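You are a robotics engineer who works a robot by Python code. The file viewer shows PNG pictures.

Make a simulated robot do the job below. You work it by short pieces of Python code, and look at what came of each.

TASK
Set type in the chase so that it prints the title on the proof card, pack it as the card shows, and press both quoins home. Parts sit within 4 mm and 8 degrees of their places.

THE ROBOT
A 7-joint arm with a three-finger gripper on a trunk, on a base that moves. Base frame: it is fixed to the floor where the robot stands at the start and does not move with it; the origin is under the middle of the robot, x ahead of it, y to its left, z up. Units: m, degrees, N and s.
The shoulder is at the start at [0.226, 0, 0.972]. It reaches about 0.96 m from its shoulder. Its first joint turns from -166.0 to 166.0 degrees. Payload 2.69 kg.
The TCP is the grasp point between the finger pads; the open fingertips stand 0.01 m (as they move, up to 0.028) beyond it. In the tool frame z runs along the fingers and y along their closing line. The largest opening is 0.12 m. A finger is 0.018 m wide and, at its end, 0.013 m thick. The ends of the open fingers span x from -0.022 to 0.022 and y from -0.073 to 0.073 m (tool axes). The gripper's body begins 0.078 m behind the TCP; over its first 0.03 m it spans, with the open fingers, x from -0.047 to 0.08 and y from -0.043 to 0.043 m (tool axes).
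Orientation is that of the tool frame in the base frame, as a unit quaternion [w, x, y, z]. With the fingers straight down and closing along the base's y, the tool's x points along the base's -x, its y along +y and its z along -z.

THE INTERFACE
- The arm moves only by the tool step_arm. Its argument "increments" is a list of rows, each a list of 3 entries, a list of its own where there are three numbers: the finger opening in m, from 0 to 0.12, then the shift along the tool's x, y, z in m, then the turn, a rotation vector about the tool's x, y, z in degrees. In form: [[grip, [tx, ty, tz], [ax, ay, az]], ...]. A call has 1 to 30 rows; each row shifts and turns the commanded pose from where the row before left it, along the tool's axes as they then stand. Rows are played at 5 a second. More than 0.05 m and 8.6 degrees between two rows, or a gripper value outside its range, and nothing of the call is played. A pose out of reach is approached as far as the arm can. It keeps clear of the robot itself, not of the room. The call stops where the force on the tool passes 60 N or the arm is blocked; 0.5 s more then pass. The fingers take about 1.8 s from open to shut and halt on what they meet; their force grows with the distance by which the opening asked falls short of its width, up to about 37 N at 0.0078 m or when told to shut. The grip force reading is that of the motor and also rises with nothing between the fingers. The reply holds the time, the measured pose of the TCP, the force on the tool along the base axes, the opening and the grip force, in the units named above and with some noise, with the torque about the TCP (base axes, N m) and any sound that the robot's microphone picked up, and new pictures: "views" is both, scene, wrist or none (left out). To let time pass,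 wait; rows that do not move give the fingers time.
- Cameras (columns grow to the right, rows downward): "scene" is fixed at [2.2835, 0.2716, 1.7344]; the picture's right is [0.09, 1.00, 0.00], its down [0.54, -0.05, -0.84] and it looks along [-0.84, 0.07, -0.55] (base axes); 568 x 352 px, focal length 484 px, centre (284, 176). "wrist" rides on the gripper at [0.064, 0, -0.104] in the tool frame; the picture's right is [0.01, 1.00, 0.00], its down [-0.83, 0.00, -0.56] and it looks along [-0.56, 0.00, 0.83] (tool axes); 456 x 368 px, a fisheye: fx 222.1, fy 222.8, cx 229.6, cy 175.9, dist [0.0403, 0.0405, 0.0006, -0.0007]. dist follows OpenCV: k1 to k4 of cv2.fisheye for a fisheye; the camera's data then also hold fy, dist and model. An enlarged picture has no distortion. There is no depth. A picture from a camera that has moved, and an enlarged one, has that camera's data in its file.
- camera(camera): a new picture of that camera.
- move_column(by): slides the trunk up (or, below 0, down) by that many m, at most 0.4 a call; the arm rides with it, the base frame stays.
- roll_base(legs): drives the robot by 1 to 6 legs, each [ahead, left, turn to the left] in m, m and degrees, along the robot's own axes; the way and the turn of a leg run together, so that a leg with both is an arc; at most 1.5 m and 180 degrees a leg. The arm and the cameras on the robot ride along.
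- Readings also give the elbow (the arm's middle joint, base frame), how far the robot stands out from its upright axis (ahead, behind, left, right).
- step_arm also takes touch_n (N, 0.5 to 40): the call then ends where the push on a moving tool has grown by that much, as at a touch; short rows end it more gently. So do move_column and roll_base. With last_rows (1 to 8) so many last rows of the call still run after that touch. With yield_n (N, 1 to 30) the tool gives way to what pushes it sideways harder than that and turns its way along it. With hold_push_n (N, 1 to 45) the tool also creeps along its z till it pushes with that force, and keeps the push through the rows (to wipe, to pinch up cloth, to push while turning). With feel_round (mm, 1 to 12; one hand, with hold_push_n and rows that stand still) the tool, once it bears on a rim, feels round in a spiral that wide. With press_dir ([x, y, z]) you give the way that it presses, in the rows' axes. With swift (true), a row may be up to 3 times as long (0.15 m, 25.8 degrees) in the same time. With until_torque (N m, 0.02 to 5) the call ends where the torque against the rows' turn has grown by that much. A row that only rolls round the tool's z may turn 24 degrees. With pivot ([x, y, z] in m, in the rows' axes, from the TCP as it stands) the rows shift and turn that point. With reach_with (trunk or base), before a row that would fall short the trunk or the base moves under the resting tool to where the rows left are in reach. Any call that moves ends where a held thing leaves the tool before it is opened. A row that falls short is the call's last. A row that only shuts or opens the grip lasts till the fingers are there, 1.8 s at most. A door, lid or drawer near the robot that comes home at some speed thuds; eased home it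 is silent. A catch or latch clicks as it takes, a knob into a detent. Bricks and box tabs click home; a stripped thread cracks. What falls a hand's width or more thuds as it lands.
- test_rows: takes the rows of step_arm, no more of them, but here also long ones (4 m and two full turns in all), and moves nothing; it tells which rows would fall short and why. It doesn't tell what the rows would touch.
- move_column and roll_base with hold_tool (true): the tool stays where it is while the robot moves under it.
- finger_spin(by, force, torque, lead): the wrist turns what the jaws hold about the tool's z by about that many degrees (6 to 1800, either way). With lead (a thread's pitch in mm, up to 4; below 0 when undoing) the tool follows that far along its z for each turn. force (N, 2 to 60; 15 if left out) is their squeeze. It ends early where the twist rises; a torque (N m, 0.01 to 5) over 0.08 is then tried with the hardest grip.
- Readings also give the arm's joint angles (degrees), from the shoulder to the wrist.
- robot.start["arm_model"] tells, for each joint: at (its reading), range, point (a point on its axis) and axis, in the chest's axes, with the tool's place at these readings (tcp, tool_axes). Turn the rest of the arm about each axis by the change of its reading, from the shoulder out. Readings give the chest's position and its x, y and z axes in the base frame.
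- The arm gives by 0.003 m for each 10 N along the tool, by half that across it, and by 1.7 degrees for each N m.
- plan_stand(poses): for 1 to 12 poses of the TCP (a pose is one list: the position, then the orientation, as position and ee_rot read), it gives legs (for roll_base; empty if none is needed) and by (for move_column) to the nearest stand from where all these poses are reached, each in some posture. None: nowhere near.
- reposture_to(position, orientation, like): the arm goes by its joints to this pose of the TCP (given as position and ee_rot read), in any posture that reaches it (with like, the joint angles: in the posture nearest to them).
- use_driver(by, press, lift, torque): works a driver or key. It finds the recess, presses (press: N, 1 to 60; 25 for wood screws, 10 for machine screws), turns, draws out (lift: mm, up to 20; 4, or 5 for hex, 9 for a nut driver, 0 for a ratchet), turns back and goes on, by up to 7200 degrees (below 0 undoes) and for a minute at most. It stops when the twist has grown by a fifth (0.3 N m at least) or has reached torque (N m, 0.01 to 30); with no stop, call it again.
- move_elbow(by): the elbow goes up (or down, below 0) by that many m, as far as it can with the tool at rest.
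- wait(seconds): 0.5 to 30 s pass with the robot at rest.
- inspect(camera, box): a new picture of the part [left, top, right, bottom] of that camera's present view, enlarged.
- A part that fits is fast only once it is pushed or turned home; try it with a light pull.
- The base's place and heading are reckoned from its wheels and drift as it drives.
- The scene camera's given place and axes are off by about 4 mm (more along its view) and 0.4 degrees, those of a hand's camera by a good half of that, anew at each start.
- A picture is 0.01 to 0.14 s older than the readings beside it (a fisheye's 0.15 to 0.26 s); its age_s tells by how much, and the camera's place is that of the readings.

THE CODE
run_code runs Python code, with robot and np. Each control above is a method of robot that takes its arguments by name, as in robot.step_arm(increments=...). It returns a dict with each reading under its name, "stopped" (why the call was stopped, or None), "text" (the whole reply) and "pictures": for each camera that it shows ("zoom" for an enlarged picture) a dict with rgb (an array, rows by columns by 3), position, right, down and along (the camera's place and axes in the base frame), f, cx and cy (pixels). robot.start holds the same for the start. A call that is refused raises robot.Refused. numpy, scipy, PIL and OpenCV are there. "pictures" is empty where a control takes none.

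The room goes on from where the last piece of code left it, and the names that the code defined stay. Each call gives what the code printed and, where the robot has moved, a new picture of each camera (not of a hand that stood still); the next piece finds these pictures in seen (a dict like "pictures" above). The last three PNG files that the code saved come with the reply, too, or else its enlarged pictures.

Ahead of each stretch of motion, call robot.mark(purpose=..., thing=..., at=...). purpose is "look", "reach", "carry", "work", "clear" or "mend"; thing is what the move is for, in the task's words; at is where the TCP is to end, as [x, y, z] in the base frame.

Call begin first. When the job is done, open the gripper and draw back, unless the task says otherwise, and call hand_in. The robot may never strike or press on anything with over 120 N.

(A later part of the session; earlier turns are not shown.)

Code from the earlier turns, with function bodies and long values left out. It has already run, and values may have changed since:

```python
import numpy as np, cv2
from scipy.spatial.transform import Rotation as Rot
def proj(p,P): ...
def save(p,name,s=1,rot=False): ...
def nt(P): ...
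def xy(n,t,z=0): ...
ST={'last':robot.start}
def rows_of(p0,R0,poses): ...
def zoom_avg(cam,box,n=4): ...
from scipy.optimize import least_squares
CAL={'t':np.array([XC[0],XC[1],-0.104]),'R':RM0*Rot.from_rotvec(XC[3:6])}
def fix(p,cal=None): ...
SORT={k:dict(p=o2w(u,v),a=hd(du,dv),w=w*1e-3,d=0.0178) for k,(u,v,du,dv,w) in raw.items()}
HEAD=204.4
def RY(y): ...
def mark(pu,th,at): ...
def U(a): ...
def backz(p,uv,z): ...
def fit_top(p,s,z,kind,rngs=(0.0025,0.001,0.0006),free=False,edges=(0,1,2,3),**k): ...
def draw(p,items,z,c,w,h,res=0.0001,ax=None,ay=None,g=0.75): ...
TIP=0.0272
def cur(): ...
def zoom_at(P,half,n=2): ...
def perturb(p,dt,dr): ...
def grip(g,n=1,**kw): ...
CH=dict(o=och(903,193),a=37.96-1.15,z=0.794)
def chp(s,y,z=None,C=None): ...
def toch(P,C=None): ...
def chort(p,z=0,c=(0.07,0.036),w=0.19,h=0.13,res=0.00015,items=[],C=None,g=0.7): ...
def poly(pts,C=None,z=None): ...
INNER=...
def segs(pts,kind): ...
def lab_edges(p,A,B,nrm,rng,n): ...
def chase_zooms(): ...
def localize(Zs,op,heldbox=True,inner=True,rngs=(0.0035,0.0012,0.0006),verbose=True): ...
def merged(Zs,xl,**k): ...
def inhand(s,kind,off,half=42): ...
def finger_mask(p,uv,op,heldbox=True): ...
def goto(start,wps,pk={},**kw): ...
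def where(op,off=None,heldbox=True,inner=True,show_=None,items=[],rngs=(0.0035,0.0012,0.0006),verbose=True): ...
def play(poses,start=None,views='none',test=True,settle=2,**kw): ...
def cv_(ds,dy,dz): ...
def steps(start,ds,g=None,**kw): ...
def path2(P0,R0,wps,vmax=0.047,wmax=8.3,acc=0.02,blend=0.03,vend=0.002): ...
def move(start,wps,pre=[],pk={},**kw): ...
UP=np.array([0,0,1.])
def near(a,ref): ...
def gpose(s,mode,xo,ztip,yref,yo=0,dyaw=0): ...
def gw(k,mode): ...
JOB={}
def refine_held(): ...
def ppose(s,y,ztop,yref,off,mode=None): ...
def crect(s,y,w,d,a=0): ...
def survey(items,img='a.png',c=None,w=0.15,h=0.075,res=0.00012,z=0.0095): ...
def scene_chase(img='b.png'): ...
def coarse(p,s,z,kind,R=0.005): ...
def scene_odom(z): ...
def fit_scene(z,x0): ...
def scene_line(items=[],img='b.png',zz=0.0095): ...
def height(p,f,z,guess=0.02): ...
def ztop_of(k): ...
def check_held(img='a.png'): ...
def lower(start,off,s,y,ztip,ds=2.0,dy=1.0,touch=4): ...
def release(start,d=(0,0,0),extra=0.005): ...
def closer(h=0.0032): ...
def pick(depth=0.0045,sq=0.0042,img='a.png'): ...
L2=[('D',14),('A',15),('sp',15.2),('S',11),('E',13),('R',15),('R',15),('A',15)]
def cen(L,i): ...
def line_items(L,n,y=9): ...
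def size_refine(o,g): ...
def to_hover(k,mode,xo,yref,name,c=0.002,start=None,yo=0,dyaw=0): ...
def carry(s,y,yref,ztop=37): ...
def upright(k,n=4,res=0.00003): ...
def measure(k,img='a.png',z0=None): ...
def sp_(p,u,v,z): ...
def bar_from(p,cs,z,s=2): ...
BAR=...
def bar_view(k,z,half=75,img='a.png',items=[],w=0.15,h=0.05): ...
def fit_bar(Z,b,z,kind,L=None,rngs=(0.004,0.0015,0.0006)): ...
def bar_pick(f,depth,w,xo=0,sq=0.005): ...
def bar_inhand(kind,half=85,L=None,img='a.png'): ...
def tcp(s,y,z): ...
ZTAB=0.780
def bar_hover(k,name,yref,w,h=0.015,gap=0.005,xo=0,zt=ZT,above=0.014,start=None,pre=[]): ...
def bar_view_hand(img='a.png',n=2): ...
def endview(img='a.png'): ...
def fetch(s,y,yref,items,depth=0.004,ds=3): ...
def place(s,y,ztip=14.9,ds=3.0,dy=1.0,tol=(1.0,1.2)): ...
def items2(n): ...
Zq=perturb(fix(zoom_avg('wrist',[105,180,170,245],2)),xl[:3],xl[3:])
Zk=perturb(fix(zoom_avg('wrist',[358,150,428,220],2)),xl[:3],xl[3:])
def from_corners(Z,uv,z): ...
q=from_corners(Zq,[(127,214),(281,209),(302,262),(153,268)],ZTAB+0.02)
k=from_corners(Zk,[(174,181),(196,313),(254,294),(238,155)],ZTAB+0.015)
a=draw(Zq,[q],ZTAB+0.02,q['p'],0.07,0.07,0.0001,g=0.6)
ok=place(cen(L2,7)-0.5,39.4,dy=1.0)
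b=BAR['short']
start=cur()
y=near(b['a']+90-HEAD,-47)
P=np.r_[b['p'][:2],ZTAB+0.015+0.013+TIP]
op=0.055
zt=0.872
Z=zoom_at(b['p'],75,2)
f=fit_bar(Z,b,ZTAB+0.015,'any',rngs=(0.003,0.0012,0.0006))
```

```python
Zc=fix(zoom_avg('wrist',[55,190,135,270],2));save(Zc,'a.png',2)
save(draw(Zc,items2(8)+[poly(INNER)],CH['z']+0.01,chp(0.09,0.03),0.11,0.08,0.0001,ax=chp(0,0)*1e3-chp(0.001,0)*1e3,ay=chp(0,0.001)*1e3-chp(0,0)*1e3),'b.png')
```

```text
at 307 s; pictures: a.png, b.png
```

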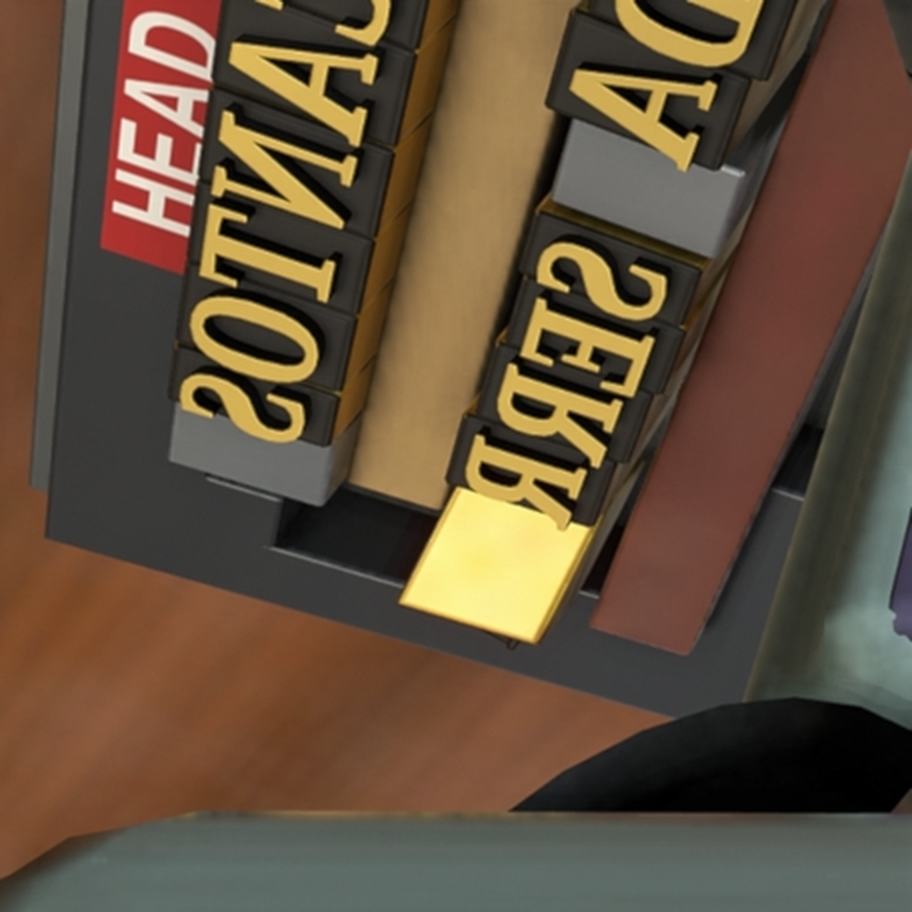

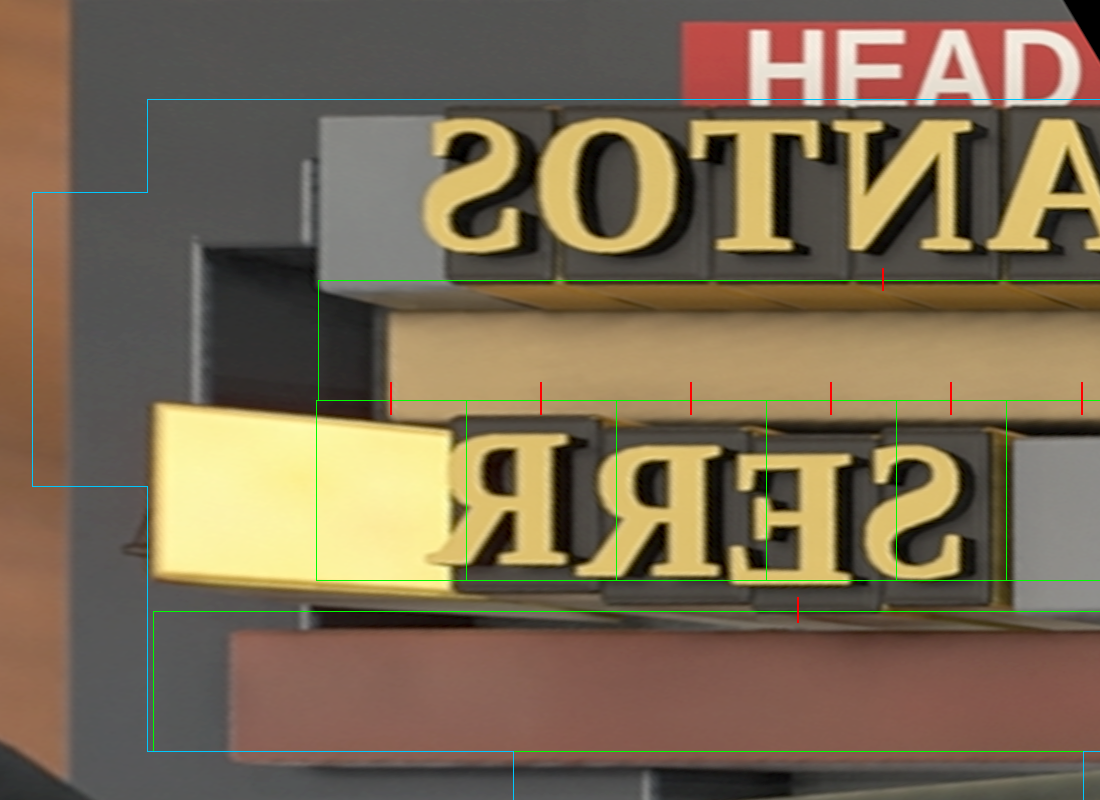

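```python
start=cur();y=near(CH['a']+90-HEAD,-77);P=tcp(123.5,40,58);op=0.0245
JOB.clear();JOB.update(name='A',op=op);mark('mend','A',P)
r=move(start,[(np.r_[start[0][:2],0.868],ST['yaw'],0.055),(np.r_[P[:2],0.868],y,op),(P,y,op)],pk=dict(blend=0.016,acc=0.016))
where(op,heldbox=True,inner=(1,2,3,7,8,9),verbose=2)
xl=ST['xl'];ZA=perturb(zoom_at(chp(0.119,0.04,CH['z']+0.006),45,3),xl[:3],xl[3:]);save(ZA,'a.png',2)
survey(items2(7),'c.png',z=0.01,c=(0.075,0.034),h=0.08)
scene_line(items2(7),zz=0.01)
```

```text
t309.6 stop None ntz [ 1.1612 -0.1175  0.8524] yaw -77.36 F [0.3, -0.3, 0.1] open 0.0245 gf 0.0 ['mean force: [-0.09, -0.09, -0.17]']
    q [-86.7, 98.5, 78.2, 109.4, -102.2, -98.3, 51.3] elb [ 1.49 -0.24  1.03] rows 13
loc: tcp corr [0.33 0.14 0.45] rot [ 0.23 -0.02 -0.07] n 175 mad 0.10 {0: (22, 0.05), 1: (20, -0.03), 2: (22, -0.2), 3: (10, -0.27), 4: (34, -0.1), 8: (2, 0.02), 6: (28, -0.06), 12: (27, 0.24), 13: (5, 0.23), 11: (5, -0.04)}
   tcp in chase [122.19  39.6   57.01] yaw -179.84 tilt [0.09 0.46]
at 310 s; pictures: scene, wrist, a.png, c.png, b.png
```

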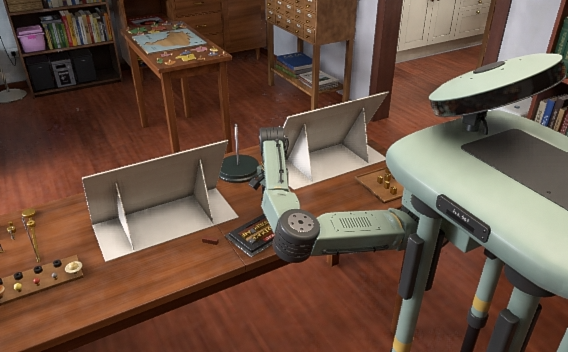

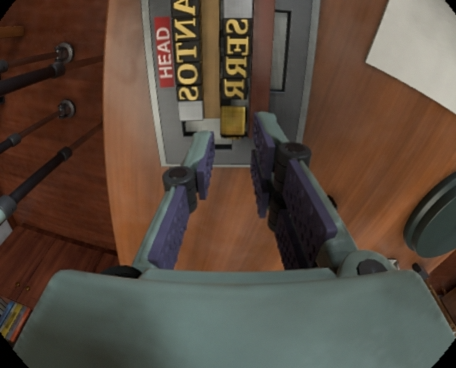

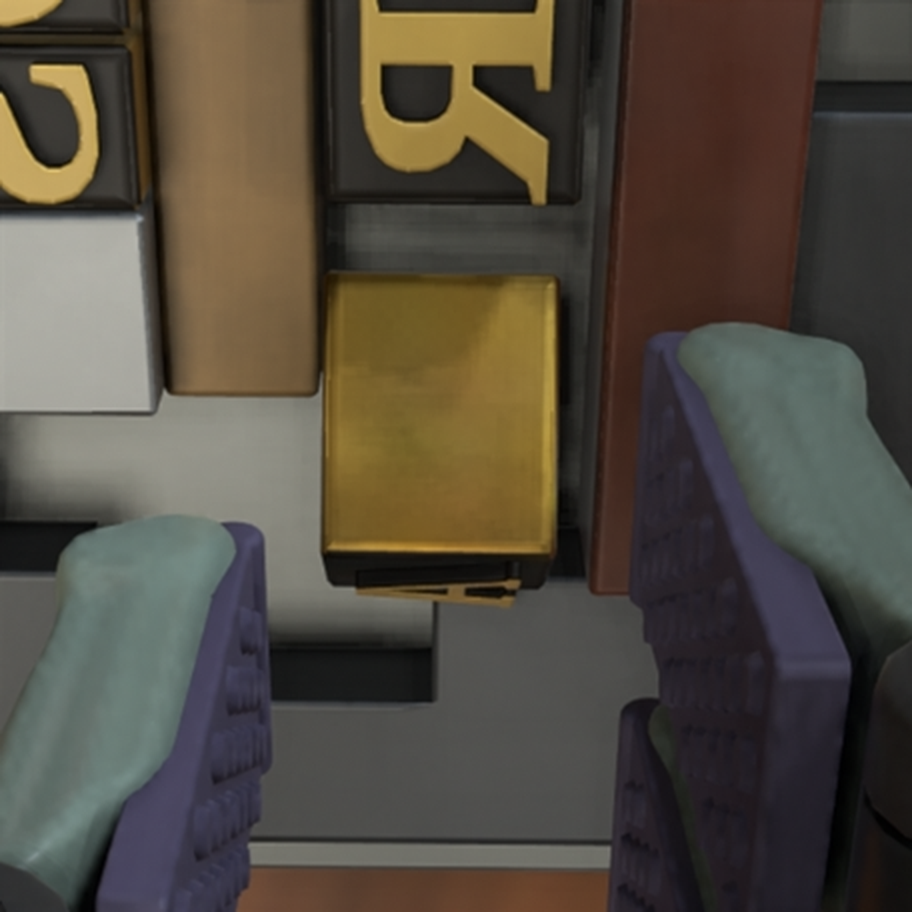

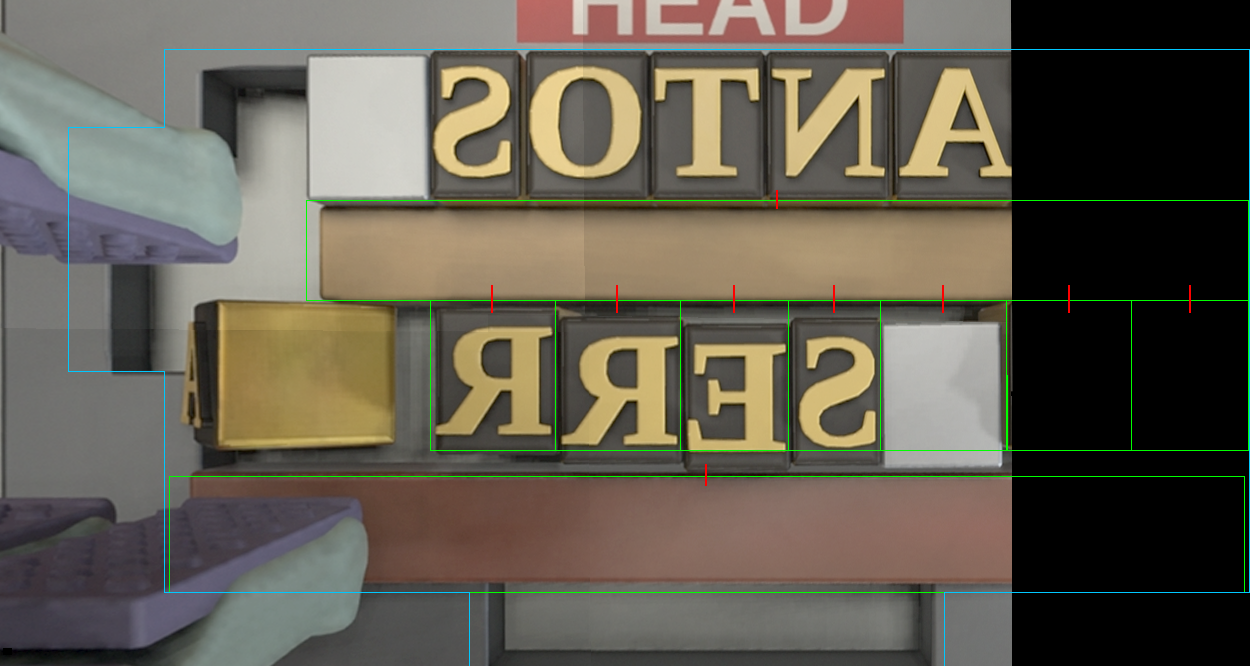

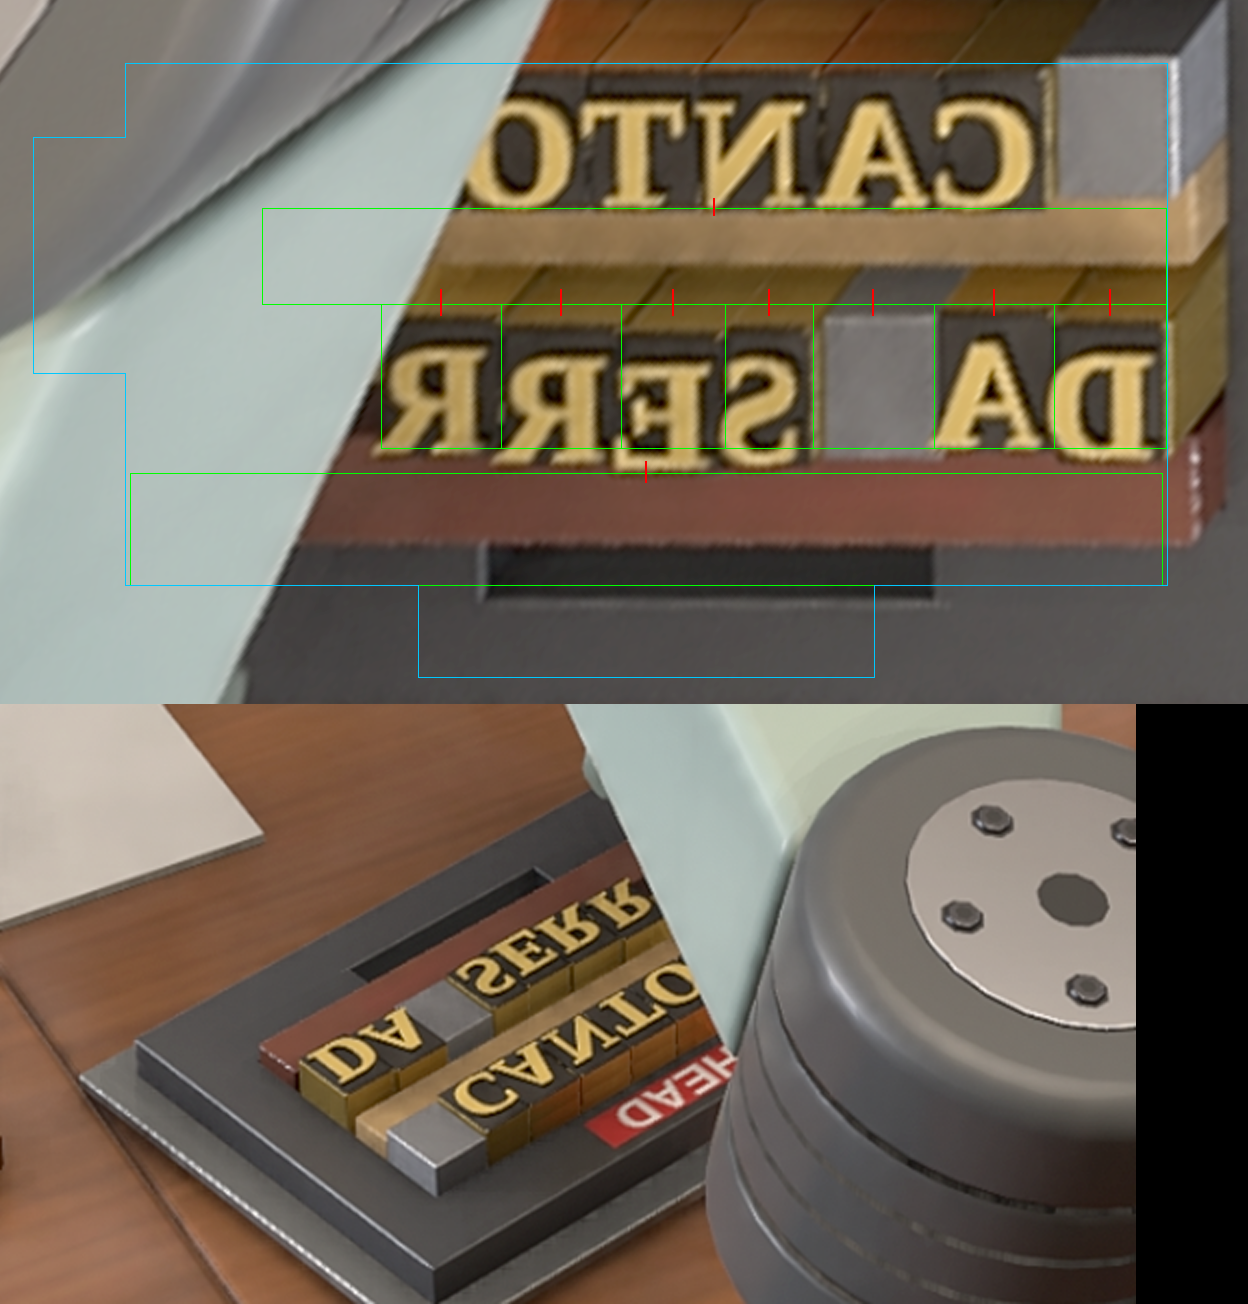

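```python
def boxpts(x):
    s0,y0,th,yw,zb=x;th=np.radians(th);u=np.array([np.sin(th),0,np.cos(th)]);v=np.array([-np.cos(th),0,np.sin(th)]);e=np.array([0,1.,0])
    Rz=Rot.from_euler('z',yw,degrees=True)
    L=[15*v-9*e,15*v+9*e,15*v+20.5*u-9*e,15*v+20.5*u+9*e,20.5*u-9*e,20.5*u+9*e]
    return np.array([np.array([s0,y0,zb])+Rz.apply(p) for p in L])
def W(p): return chp(p[0]*1e-3,p[1]*1e-3,CH['z']+p[2]*1e-3)
obs=np.array([(327,271),(558,277),(323,551),(557,555),(329,586),(545,589)])/2
for free in (0,1):
    o=least_squares(lambda x:np.r_[(proj(ZA,[W(p) for p in boxpts(x)])-obs).ravel(),(x[4]+10.5)*(0.1 if free else 100)],[115,39,55,0,-10.5])
    print(o.x.round(2),np.abs(o.fun).max().round(2));print(boxpts(o.x).round(1))
print(toch(ZA['position'])*1e3)
print(CAL)
```

```text
[113.73  39.06  55.52  -0.33 -10.5 ] 2.67
[[105.2  30.1   1.9]
 [105.3  48.1   1.9]
 [122.1  30.   13.5]
 [122.2  48.   13.5]
 [130.6  30.    1.1]
 [130.7  48.    1.1]]
[113.79  39.06  55.49  -0.33 -10.64] 2.61
[[105.2  30.1   1.7]
 [105.3  48.1   1.7]
 [122.1  30.   13.3]
 [122.2  48.   13.3]
 [130.6  30.    1. ]
 [130.7  48.    1. ]]
[ 58.16333634  37.94877349 160.66825673]
{'t': array([ 0.06346031, -0.00210683, -0.104     ]), 'R': Rotation.from_matrix(array([[ 0.00277909, -0.83020871, -0.55744576],
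                            [ 0.99998849,  0.00448727, -0.00169759],
                            [ 0.00391076, -0.55743463,  0.83021163]]))}
at 310 s; pictures: none, as the robot has not moved
```

```python
start=ST['loc'];y=near(CH['a']+90-HEAD,-77);R=RY(y);P=tcp(126.5,39.1,35.0);op=0.0245
mark('mend','A',P);d=start[0]-P
poses=[(P+np.r_[d[:2]*a,d[2]*b],R,op) for a,b in((0.6,0.9),(0.15,0.7),(0,0.48),(0,0.28),(0,0.11),(0,0.02),(0,0))]
r=play(poses,start=start,settle=2,touch_n=3.5);ST['yaw']=y
Pn,Rn=where(op,heldbox=True,inner=(1,2,3,7,8,9))
xl=ST['xl'];ZA=perturb(zoom_at(chp(0.119,0.04,CH['z']+0.006),55,2),xl[:3],xl[3:]);save(ZA,'a.png',2)
```

```text
t311.6 stop None ntz [ 1.1619 -0.1123  0.8317] yaw -77.85 F [-0.6, -0.3, -0.1] open 0.0245 gf 0.1 ['mean force: [0.33, 0.2, -0.14]']
    q [-87.0, 97.1, 80.7, 111.4, -99.7, -96.1, 50.7] elb [ 1.49 -0.24  1.02] rows 9
loc: tcp corr [-1.67  1.16 -1.43] rot [ 0.15 -0.21 -0.02] n 187 mad 0.12 
   tcp in chase [125.08  38.81  34.47] yaw 179.72 tilt [ 0.21 -0.07]
at 312 s; pictures: scene, wrist, a.png
```

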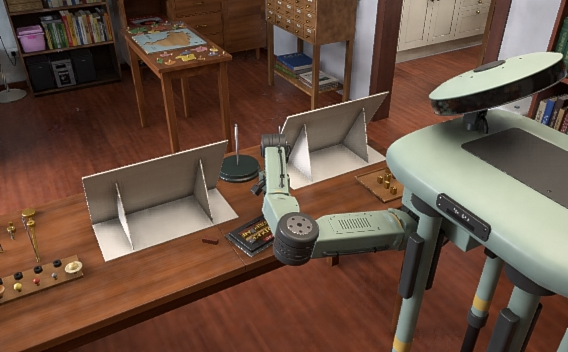

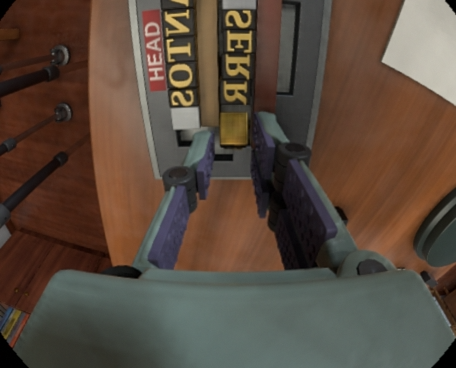

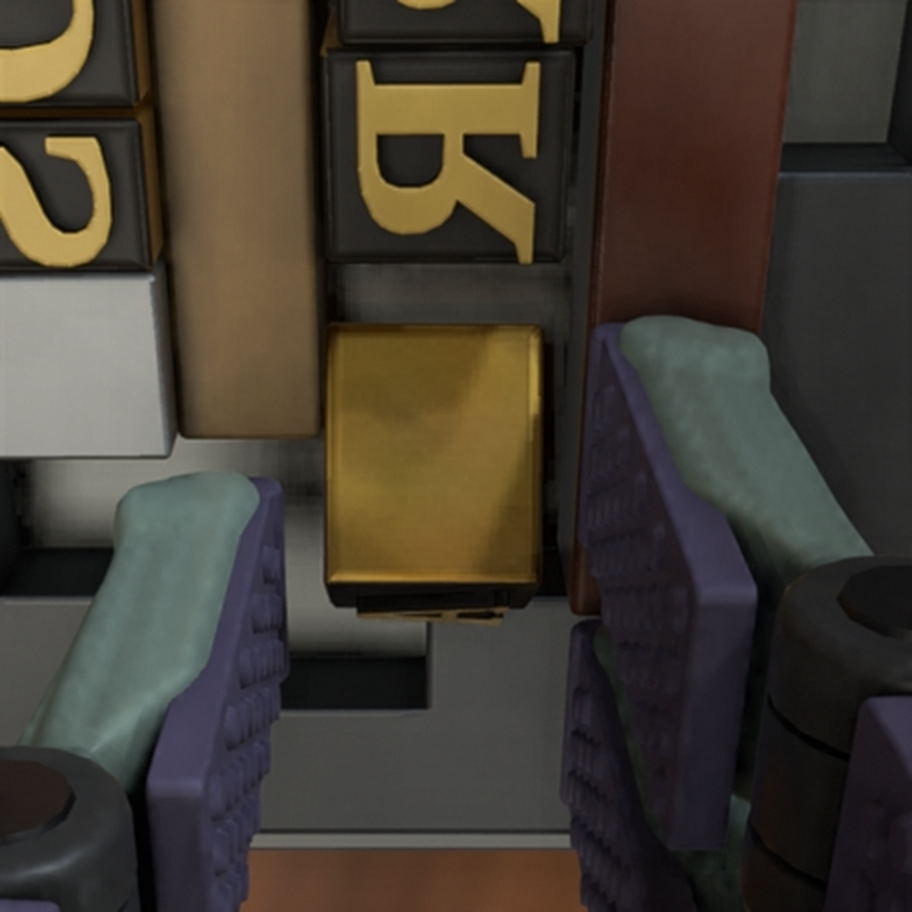

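```python
r=grip(0.0138,2)
Pn,Rn=where(r['opening'],heldbox=True,inner=(1,2,3,7,8,9))
xl=ST['xl'];ZB=perturb(zoom_at(chp(0.119,0.04,CH['z']+0.006),55,2),xl[:3],xl[3:])
im=cv2.resize(ZB['rgb'].astype(np.uint8),(912,912),interpolation=cv2.INTER_CUBIC)
for u in proj(ZB,[W(p) for p in boxpts([113.73,39.06,55.5,-0.33,-10.5])]): cv2.circle(im,(int(u[0]*2),int(u[1]*2)),4,(0,255,0),1)
save(im,'a.png')
```

```text
t312.6 stop None F [0.4, 0.3, -1.0] T [-0.01, 0.0, 0.02] open 0.0182 gf 17.9 []
loc: tcp corr [-1.46  1.18 -1.43] rot [ 0.17 -0.19 -0.08] n 187 mad 0.10 
   tcp in chase [125.65  39.19  34.45] yaw 179.66 tilt [ 0.19 -0.06]
at 313 s; pictures: scene, wrist, a.png
```

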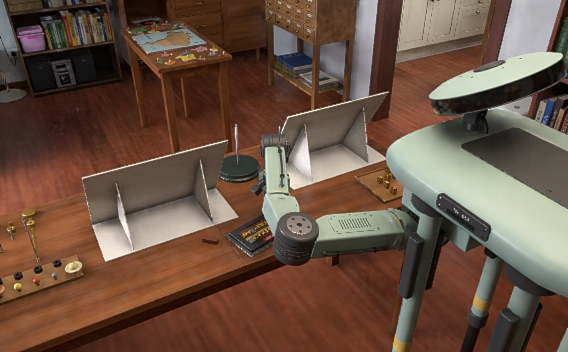

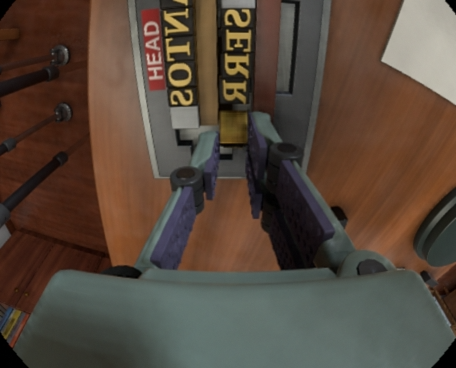

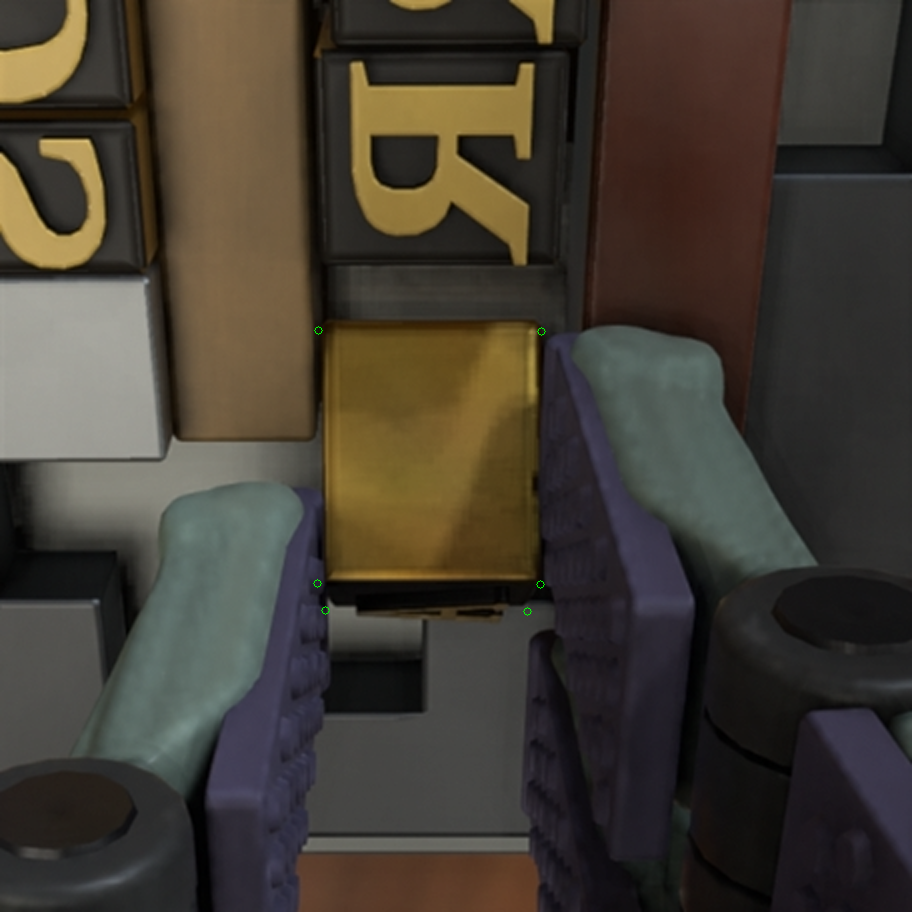

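```python
from scipy.spatial.transform import Slerp
def tilt_path(start,piv,wps,g,vmax=0.04,wmax=8.0,acc=0.014,blend=0.02,vend=0.002):
    """wps: (position of the tool point piv, Rotation)"""
    P0,R0=start;X=np.array([P0+R0.apply(piv)]+[w[0] for w in wps]);Rs=[R0]+[w[1] for w in wps]
    L=[max(np.linalg.norm(X[i+1]-X[i]),np.degrees((Rs[i].inv()*Rs[i+1]).magnitude())*vmax/wmax,1e-5) for i in range(len(wps))]
    S=np.r_[0,np.cumsum(L)];s=np.linspace(0,S[-1],3000);V=np.array([(Rr*R0.inv()).as_rotvec() for Rr in Rs]);X=np.c_[X,V]
    Y=np.stack([np.interp(s,S,X[:,k]) for k in range(6)],1)
    for i in range(1,len(wps)):
        b=min(blend,L[i-1]*0.45,L[i]*0.45);m=(s>S[i]-b)&(s<S[i]+b);u=((s[m]-S[i]+b)/(2*b))[:,None]
        a=X[i]+(X[i-1]-X[i])*b/L[i-1];c=X[i]+(X[i+1]-X[i])*b/L[i];Y[m]=(1-u)**2*a+2*u*(1-u)*X[i]+u**2*c
    v=np.minimum(vmax,np.minimum(np.sqrt(2*acc*0.6*s+0.003**2),np.sqrt(2*acc*0.5*(S[-1]-s)+vend**2)))
    T=np.r_[0,np.cumsum(np.diff(s)/(0.5*(v[1:]+v[:-1])))];N=max(1,int(np.ceil(T[-1])));out=[]
    for k in range(1,N+1):
        sk=np.interp(T[-1]*k/N,T,s);y=np.array([np.interp(sk,s,Y[:,j]) for j in range(6)]);Rr=Rot.from_rotvec(y[3:])*R0
        out.append((y[:3]-Rr.apply(piv),Rr,g))
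    return out
start=cur();piv=np.array([0.012,0,0.045]);B0=start[0]+start[1].apply(piv)
Rt=RY(-40)*Rot.from_euler('y',-45,degrees=True);Bt=xy(1.15,0.02,ZTAB)
poses=tilt_path(start,piv,[(B0+0.042*UP,start[1]),(Bt+0.04*UP,Rt),(Bt+0.008*UP,Rt)],0.0138)
for P,R,g in poses: print(nt(P).round(3),'body low',nt(P+R.apply([0.08,0,-0.078])).round(3))
print(robot.test_rows(increments=rows_of(*start,poses))['text'])
print(robot.test_rows(increments=rows_of(*start,poses)).keys())
```

```text
[ 1.161 -0.112  0.839] body low [ 1.178 -0.19   0.917]
[ 1.161 -0.112  0.854] body low [ 1.178 -0.19   0.932]
[ 1.161 -0.11   0.87 ] body low [ 1.18  -0.188  0.947]
[ 1.161 -0.099  0.874] body low [ 1.188 -0.181  0.944]
[ 1.161 -0.084  0.873] body low [ 1.199 -0.17   0.934]
[ 1.162 -0.069  0.872] body low [ 1.21  -0.156  0.923]
[ 1.163 -0.053  0.87 ] body low [ 1.22 -0.14  0.91]
[ 1.164 -0.037  0.868] body low [ 1.231 -0.123  0.896]
[ 1.165 -0.022  0.865] body low [ 1.24  -0.103  0.882]
[ 1.167 -0.008  0.863] body low [ 1.247 -0.085  0.87 ]
[1.168 0.002 0.859] body low [ 1.252 -0.071  0.859]
[1.168 0.005 0.846] body low [ 1.253 -0.067  0.844]
[1.168 0.005 0.834] body low [ 1.253 -0.067  0.832]
[1.168 0.005 0.828] body low [ 1.253 -0.067  0.827]
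every row is in reach
dict_keys(['stopped', 'text', 'every row is in reach', 'pictures'])
at 313 s; pictures: scene, wrist
```

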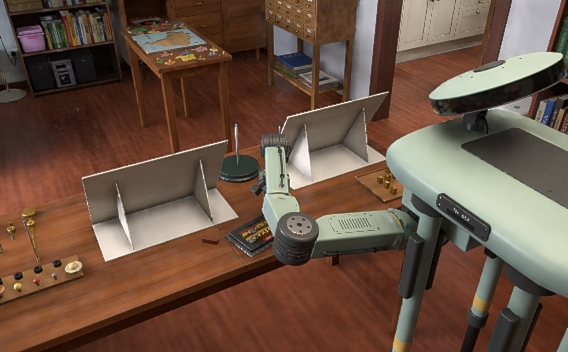

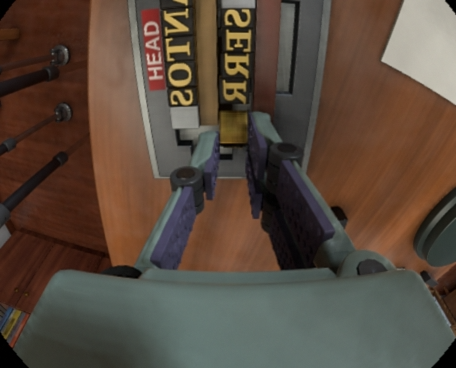

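```python
mark('mend','A',poses[-1][0]-0.008*UP)
r=play(poses,start=start,settle=2);ST['yaw']=-40
P,R=cur();print('edge',nt(P+R.apply(piv)).round(4))
Z=zoom_at(P+R.apply([0.008,0,0.033]),55,2);save(Z,'a.png',2)
def scene_zoom(Pw,half=30,n=2):
    sc=robot.camera(camera='scene')['pictures']['scene'];u=proj(sc,[Pw])[0]
    return zoom_avg('scene',[int(u[0]-half*1.6),int(u[1]-half),int(u[0]+half*1.6),int(u[1]+half)],n)
save(scene_zoom(P,60),'b.png',2)
```

```text
t315.9 stop None ntz [1.1675 0.0035 0.8275] yaw -39.79 F [-0.8, 1.1, -0.7] open 0.0182 gf 17.1 ['mean force: [-0.07, -0.49, -0.9]']
    q [-106.0, 74.8, 79.1, 135.5, -94.9, -64.0, 11.3] elb [ 1.61 -0.24  0.88] rows 16
edge [1.1494 0.0184 0.7872]
at 316 s; pictures: scene, wrist, a.png, b.png
```

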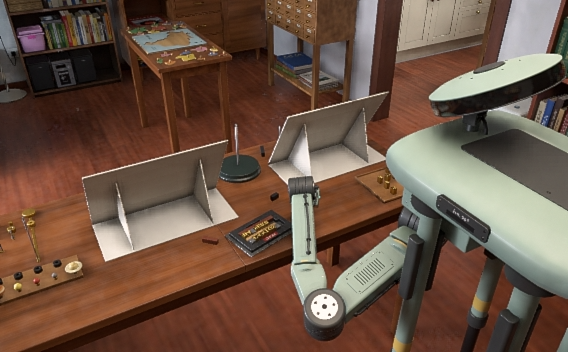

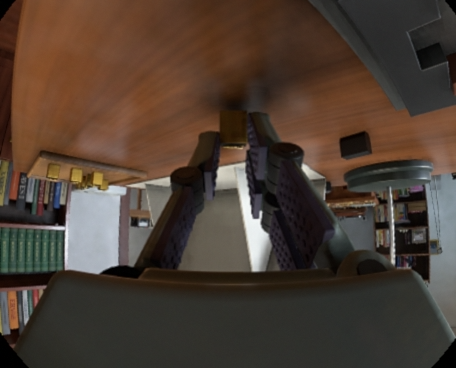

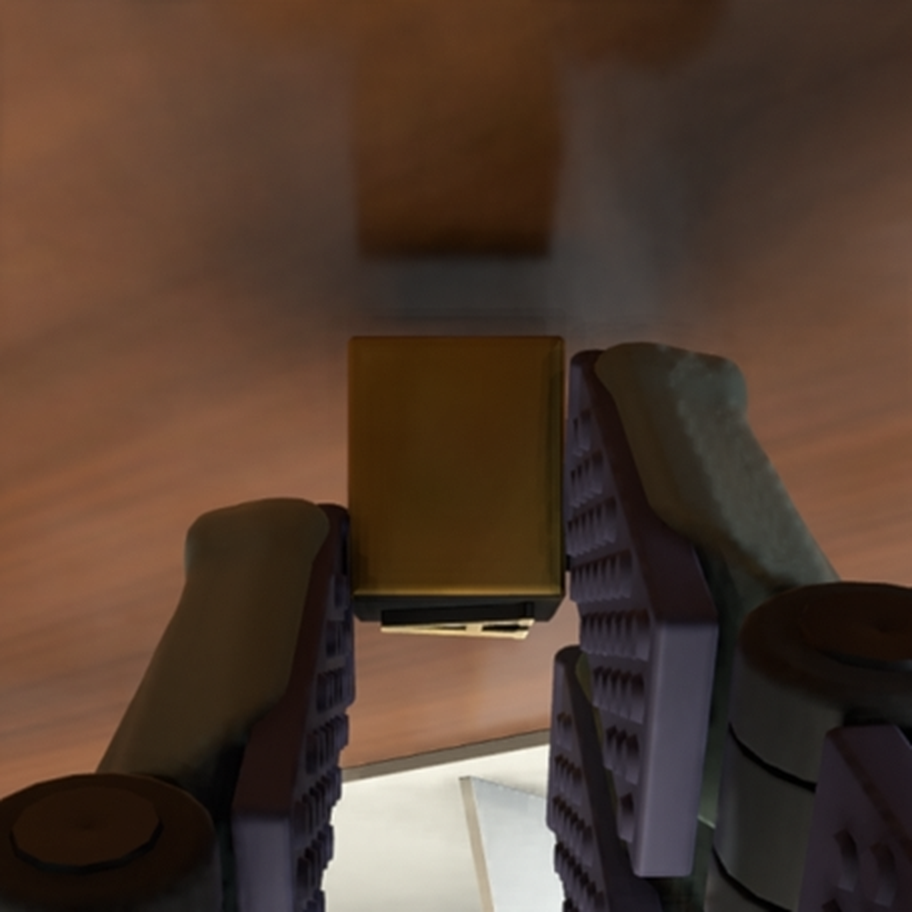

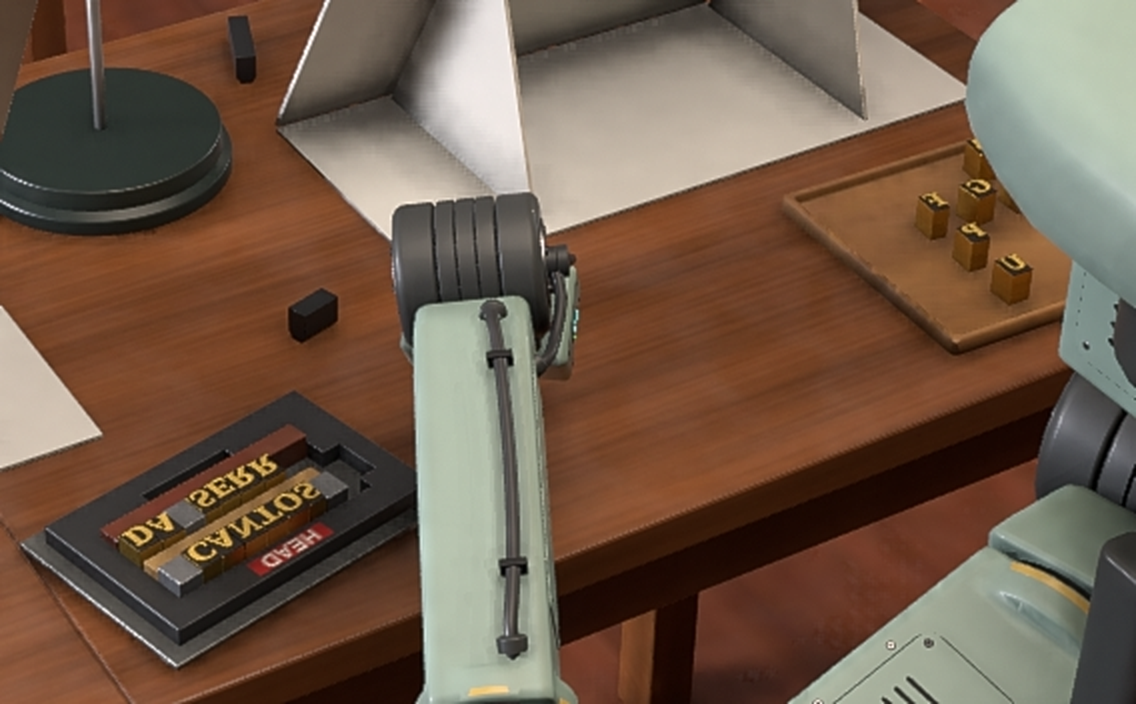

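```python
start=cur();P,R=start;mark('mend','A',P-0.0075*UP)
r=play([(P-d*1e-3*UP,R,0.0138) for d in (2.5,4.8,6.3,7.5,8.5,9.3)],start=start,settle=2,touch_n=2.0)
P,R=cur();print('edge',nt(P+R.apply(piv)).round(4),r['ft_torque'])
Z=zoom_at(P+R.apply([0.008,0,0.033]),55,2);save(Z,'a.png',2)
```

```text
t317.6 stop stopped in row 6: the force on the tool changed by as much as was asked; the commanded pose now lies on the row's line, as far along as the tool got ntz [1.1671 0.0039 0.8225] yaw -39.71 F [-0.2, -0.3, 0.2] open 0.0182 gf 17.5 []
    q [-106.3, 74.2, 80.0, 135.5, -94.1, -63.9, 11.7] elb [ 1.61 -0.24  0.88] rows 8
edge [1.149  0.0187 0.7823] [0.02, -0.01, 0.0]
at 318 s; pictures: scene, wrist, a.png
```

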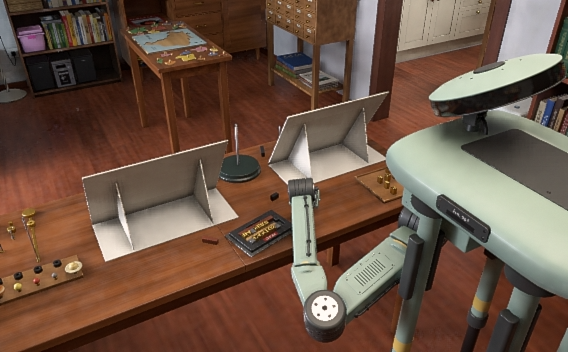

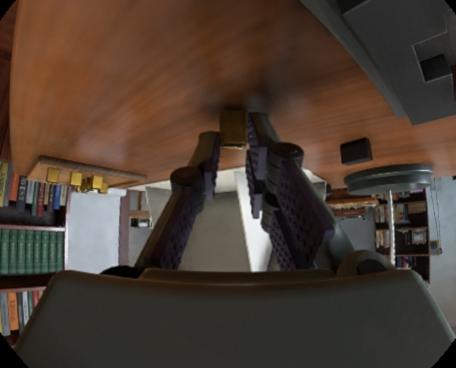

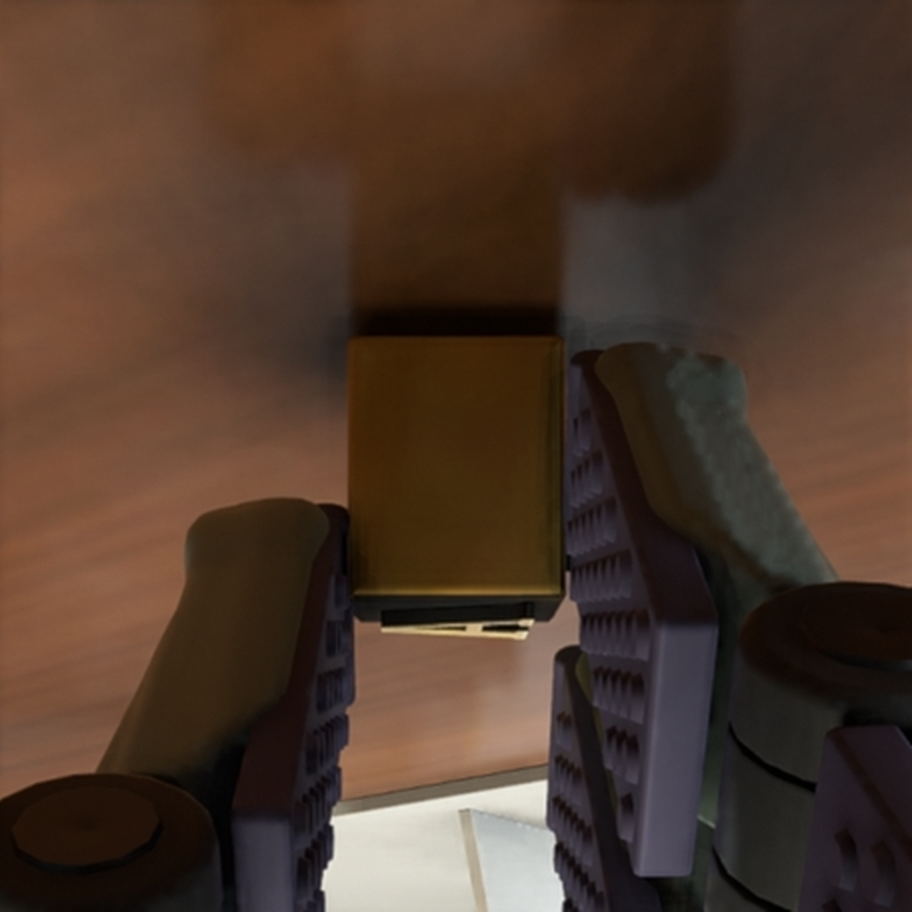

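```python
mark('mend','A',cur()[0]);r=grip(0.0245,2)
P,R=cur();Z=zoom_at(P+R.apply([0.008,0,0.033]),55,2);save(Z,'a.png',2)
```

```text
t318.3 stop None F [-0.1, 0.3, -0.2] T [0.01, 0.0, -0.02] open 0.0244 gf 0.1 []
at 318 s; pictures: scene, wrist, a.png
```

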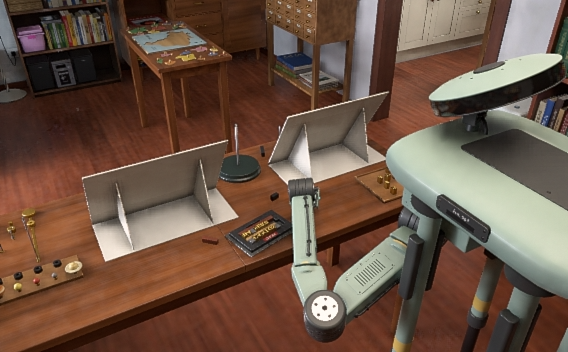

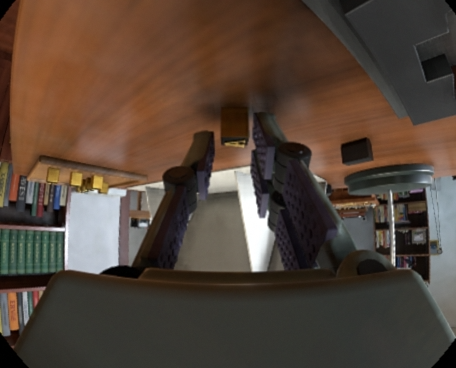

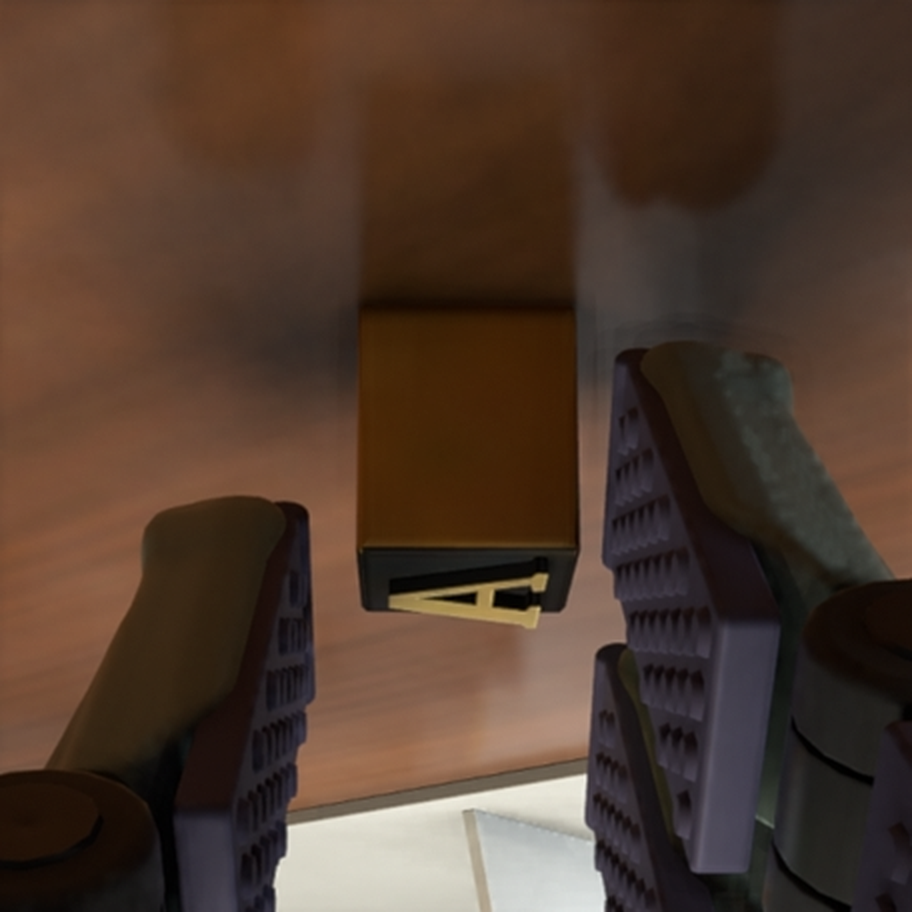

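```python
start=cur();P,R=start;R1=RY(-40);ex=R1.apply([1,0,0]);C=P+R.apply(piv)+0.0075*ex;C[2]=0.8015
SORT['A3']=dict(p=C,a=-40+HEAD+90-180,w=0.015,d=0.018)
tipv=np.array([0,0,TIP]);T0=P+R.apply(tipv);xo=-0.0025
T1=C+xo*ex+0.010*UP
JOB.clear();JOB.update(k='A3',mode=2,xo=xo,yref=-40,op=0.0245,name='A',yo=0,dyaw=0)
mark('mend','A',T1+(TIP-0.014)*UP)
poses=tilt_path(start,tipv,[(T1,R1)],0.0245)
r=play(poses,start=start,settle=2);ST['yaw']=-40
def measure_one(k,z0,img='a.png'):
    s=SORT[k];P,R=cur();Z=zoom_at(s['p'],42,3)
    f=fit_top(Z,coarse(Z,s,z0,'ink',0.004),z0,'ink',rngs=(0.001,0.0007,0.0005),free=True);cz=Z['position'][2]
    z=cz-(cz-z0)*0.01793/f['d'];z2=cz-(cz-z0)*0.01490/f['w'];print('z by size %.4f %.4f'%(z,z2),f['n']);z=(z+z2+z0)/3
    f=fit_top(Z,coarse(Z,f,z,'ink',0.0021),z,'ink',rngs=(0.001,0.0005),free=True)
    print('shift',(nt(f['p']-s['p'])*1e3).round(2),'da %.2f'%(f['a']-s['a']),'tips above top %.1f'%((P[2]-TIP-z)*1e3))
    JOB.update(f=f,z=z,start=(P,R));save(draw(Z,[f],z,f['p'],0.04,0.04,0.04/640),img);return f
f=measure_one('A3',0.8015)
```

```text
t321.0 stop None ntz [1.153  0.016  0.8363] yaw -40.07 F [-0.5, -0.2, 0.2] open 0.0244 gf 0.1 ['mean force: [-0.5, 0.61, -0.35]']
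    q [-75.7, 103.0, 81.4, 118.5, -105.7, -91.1, -5.6] elb [ 1.43 -0.22  1.06] rows 13
z by size 0.7985 0.7990 [14, 13, 9, 14]
shift [-0.74 -0.91 -1.82] da -0.09 tips above top 9.5
at 321 s; pictures: scene, wrist, a.png
```

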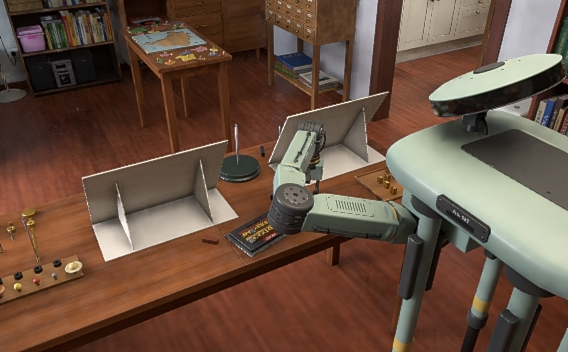

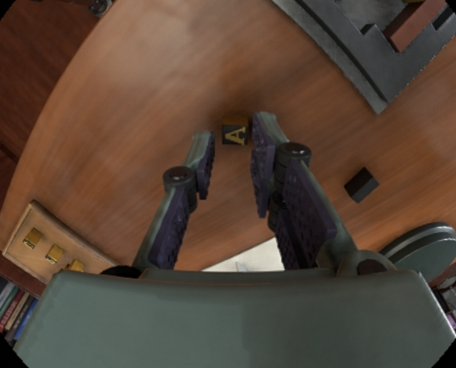

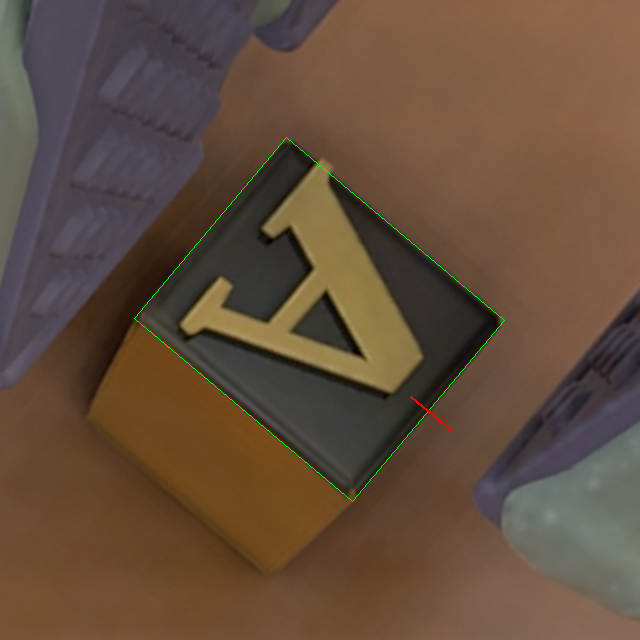

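```python
ZT=0.872
mk=mark
def mark(purpose,thing,at): return mk('mend',thing,at)
fetch(cen(L2,7)+0.5,40.7,-77,items2(7),depth=0.0037,ds=3)
ZT=0.90
survey(items2(7),'b.png',z=0.01,c=(0.075,0.034),h=0.08)
```

```text
t322.4 stop None ntz [1.1531 0.0155 0.8234] yaw -39.97 F [-0.1, 0.3, -0.2] open 0.0244 gf 0.1 []
    q [-75.6, 101.9, 82.8, 118.8, -104.0, -90.3, -5.7] elb [ 1.43 -0.22  1.05] rows 6
t323.4 stop None F [0.1, 0.0, -0.2] T [-0.01, -0.02, 0.01] open 0.018 gf 17.9 []
in hand [ 2.7  -0.08 23.5 ] da -0.23 w 14.84 d 17.80 [0, 13, 3, 14] 0.01
   refined [ 2.73  0.   23.43] depth 3.8
True
t326.1 stop None ntz [ 1.1623 -0.1279  0.8572] yaw -77.79 F [-0.4, -0.2, -1.2] open 0.018 gf 17.7 ['mean force: [-0.04, -0.38, -0.55]']
    q [-87.7, 100.3, 78.9, 108.2, -103.3, -97.2, 53.8] elb [ 1.5  -0.24  1.04] rows 13
   slip -0.05 mm (14)
loc: tcp corr [-0.4   1.61 -0.64] rot [ 0.15 -0.22 -0.16] n 183 mad 0.10 
   tcp in chase [110.99  42.21  60.76] yaw 179.63 tilt [0.28 0.08] held top [107.77  42.12  37.33]
at 326 s; pictures: scene, wrist, a.png, b.png
```

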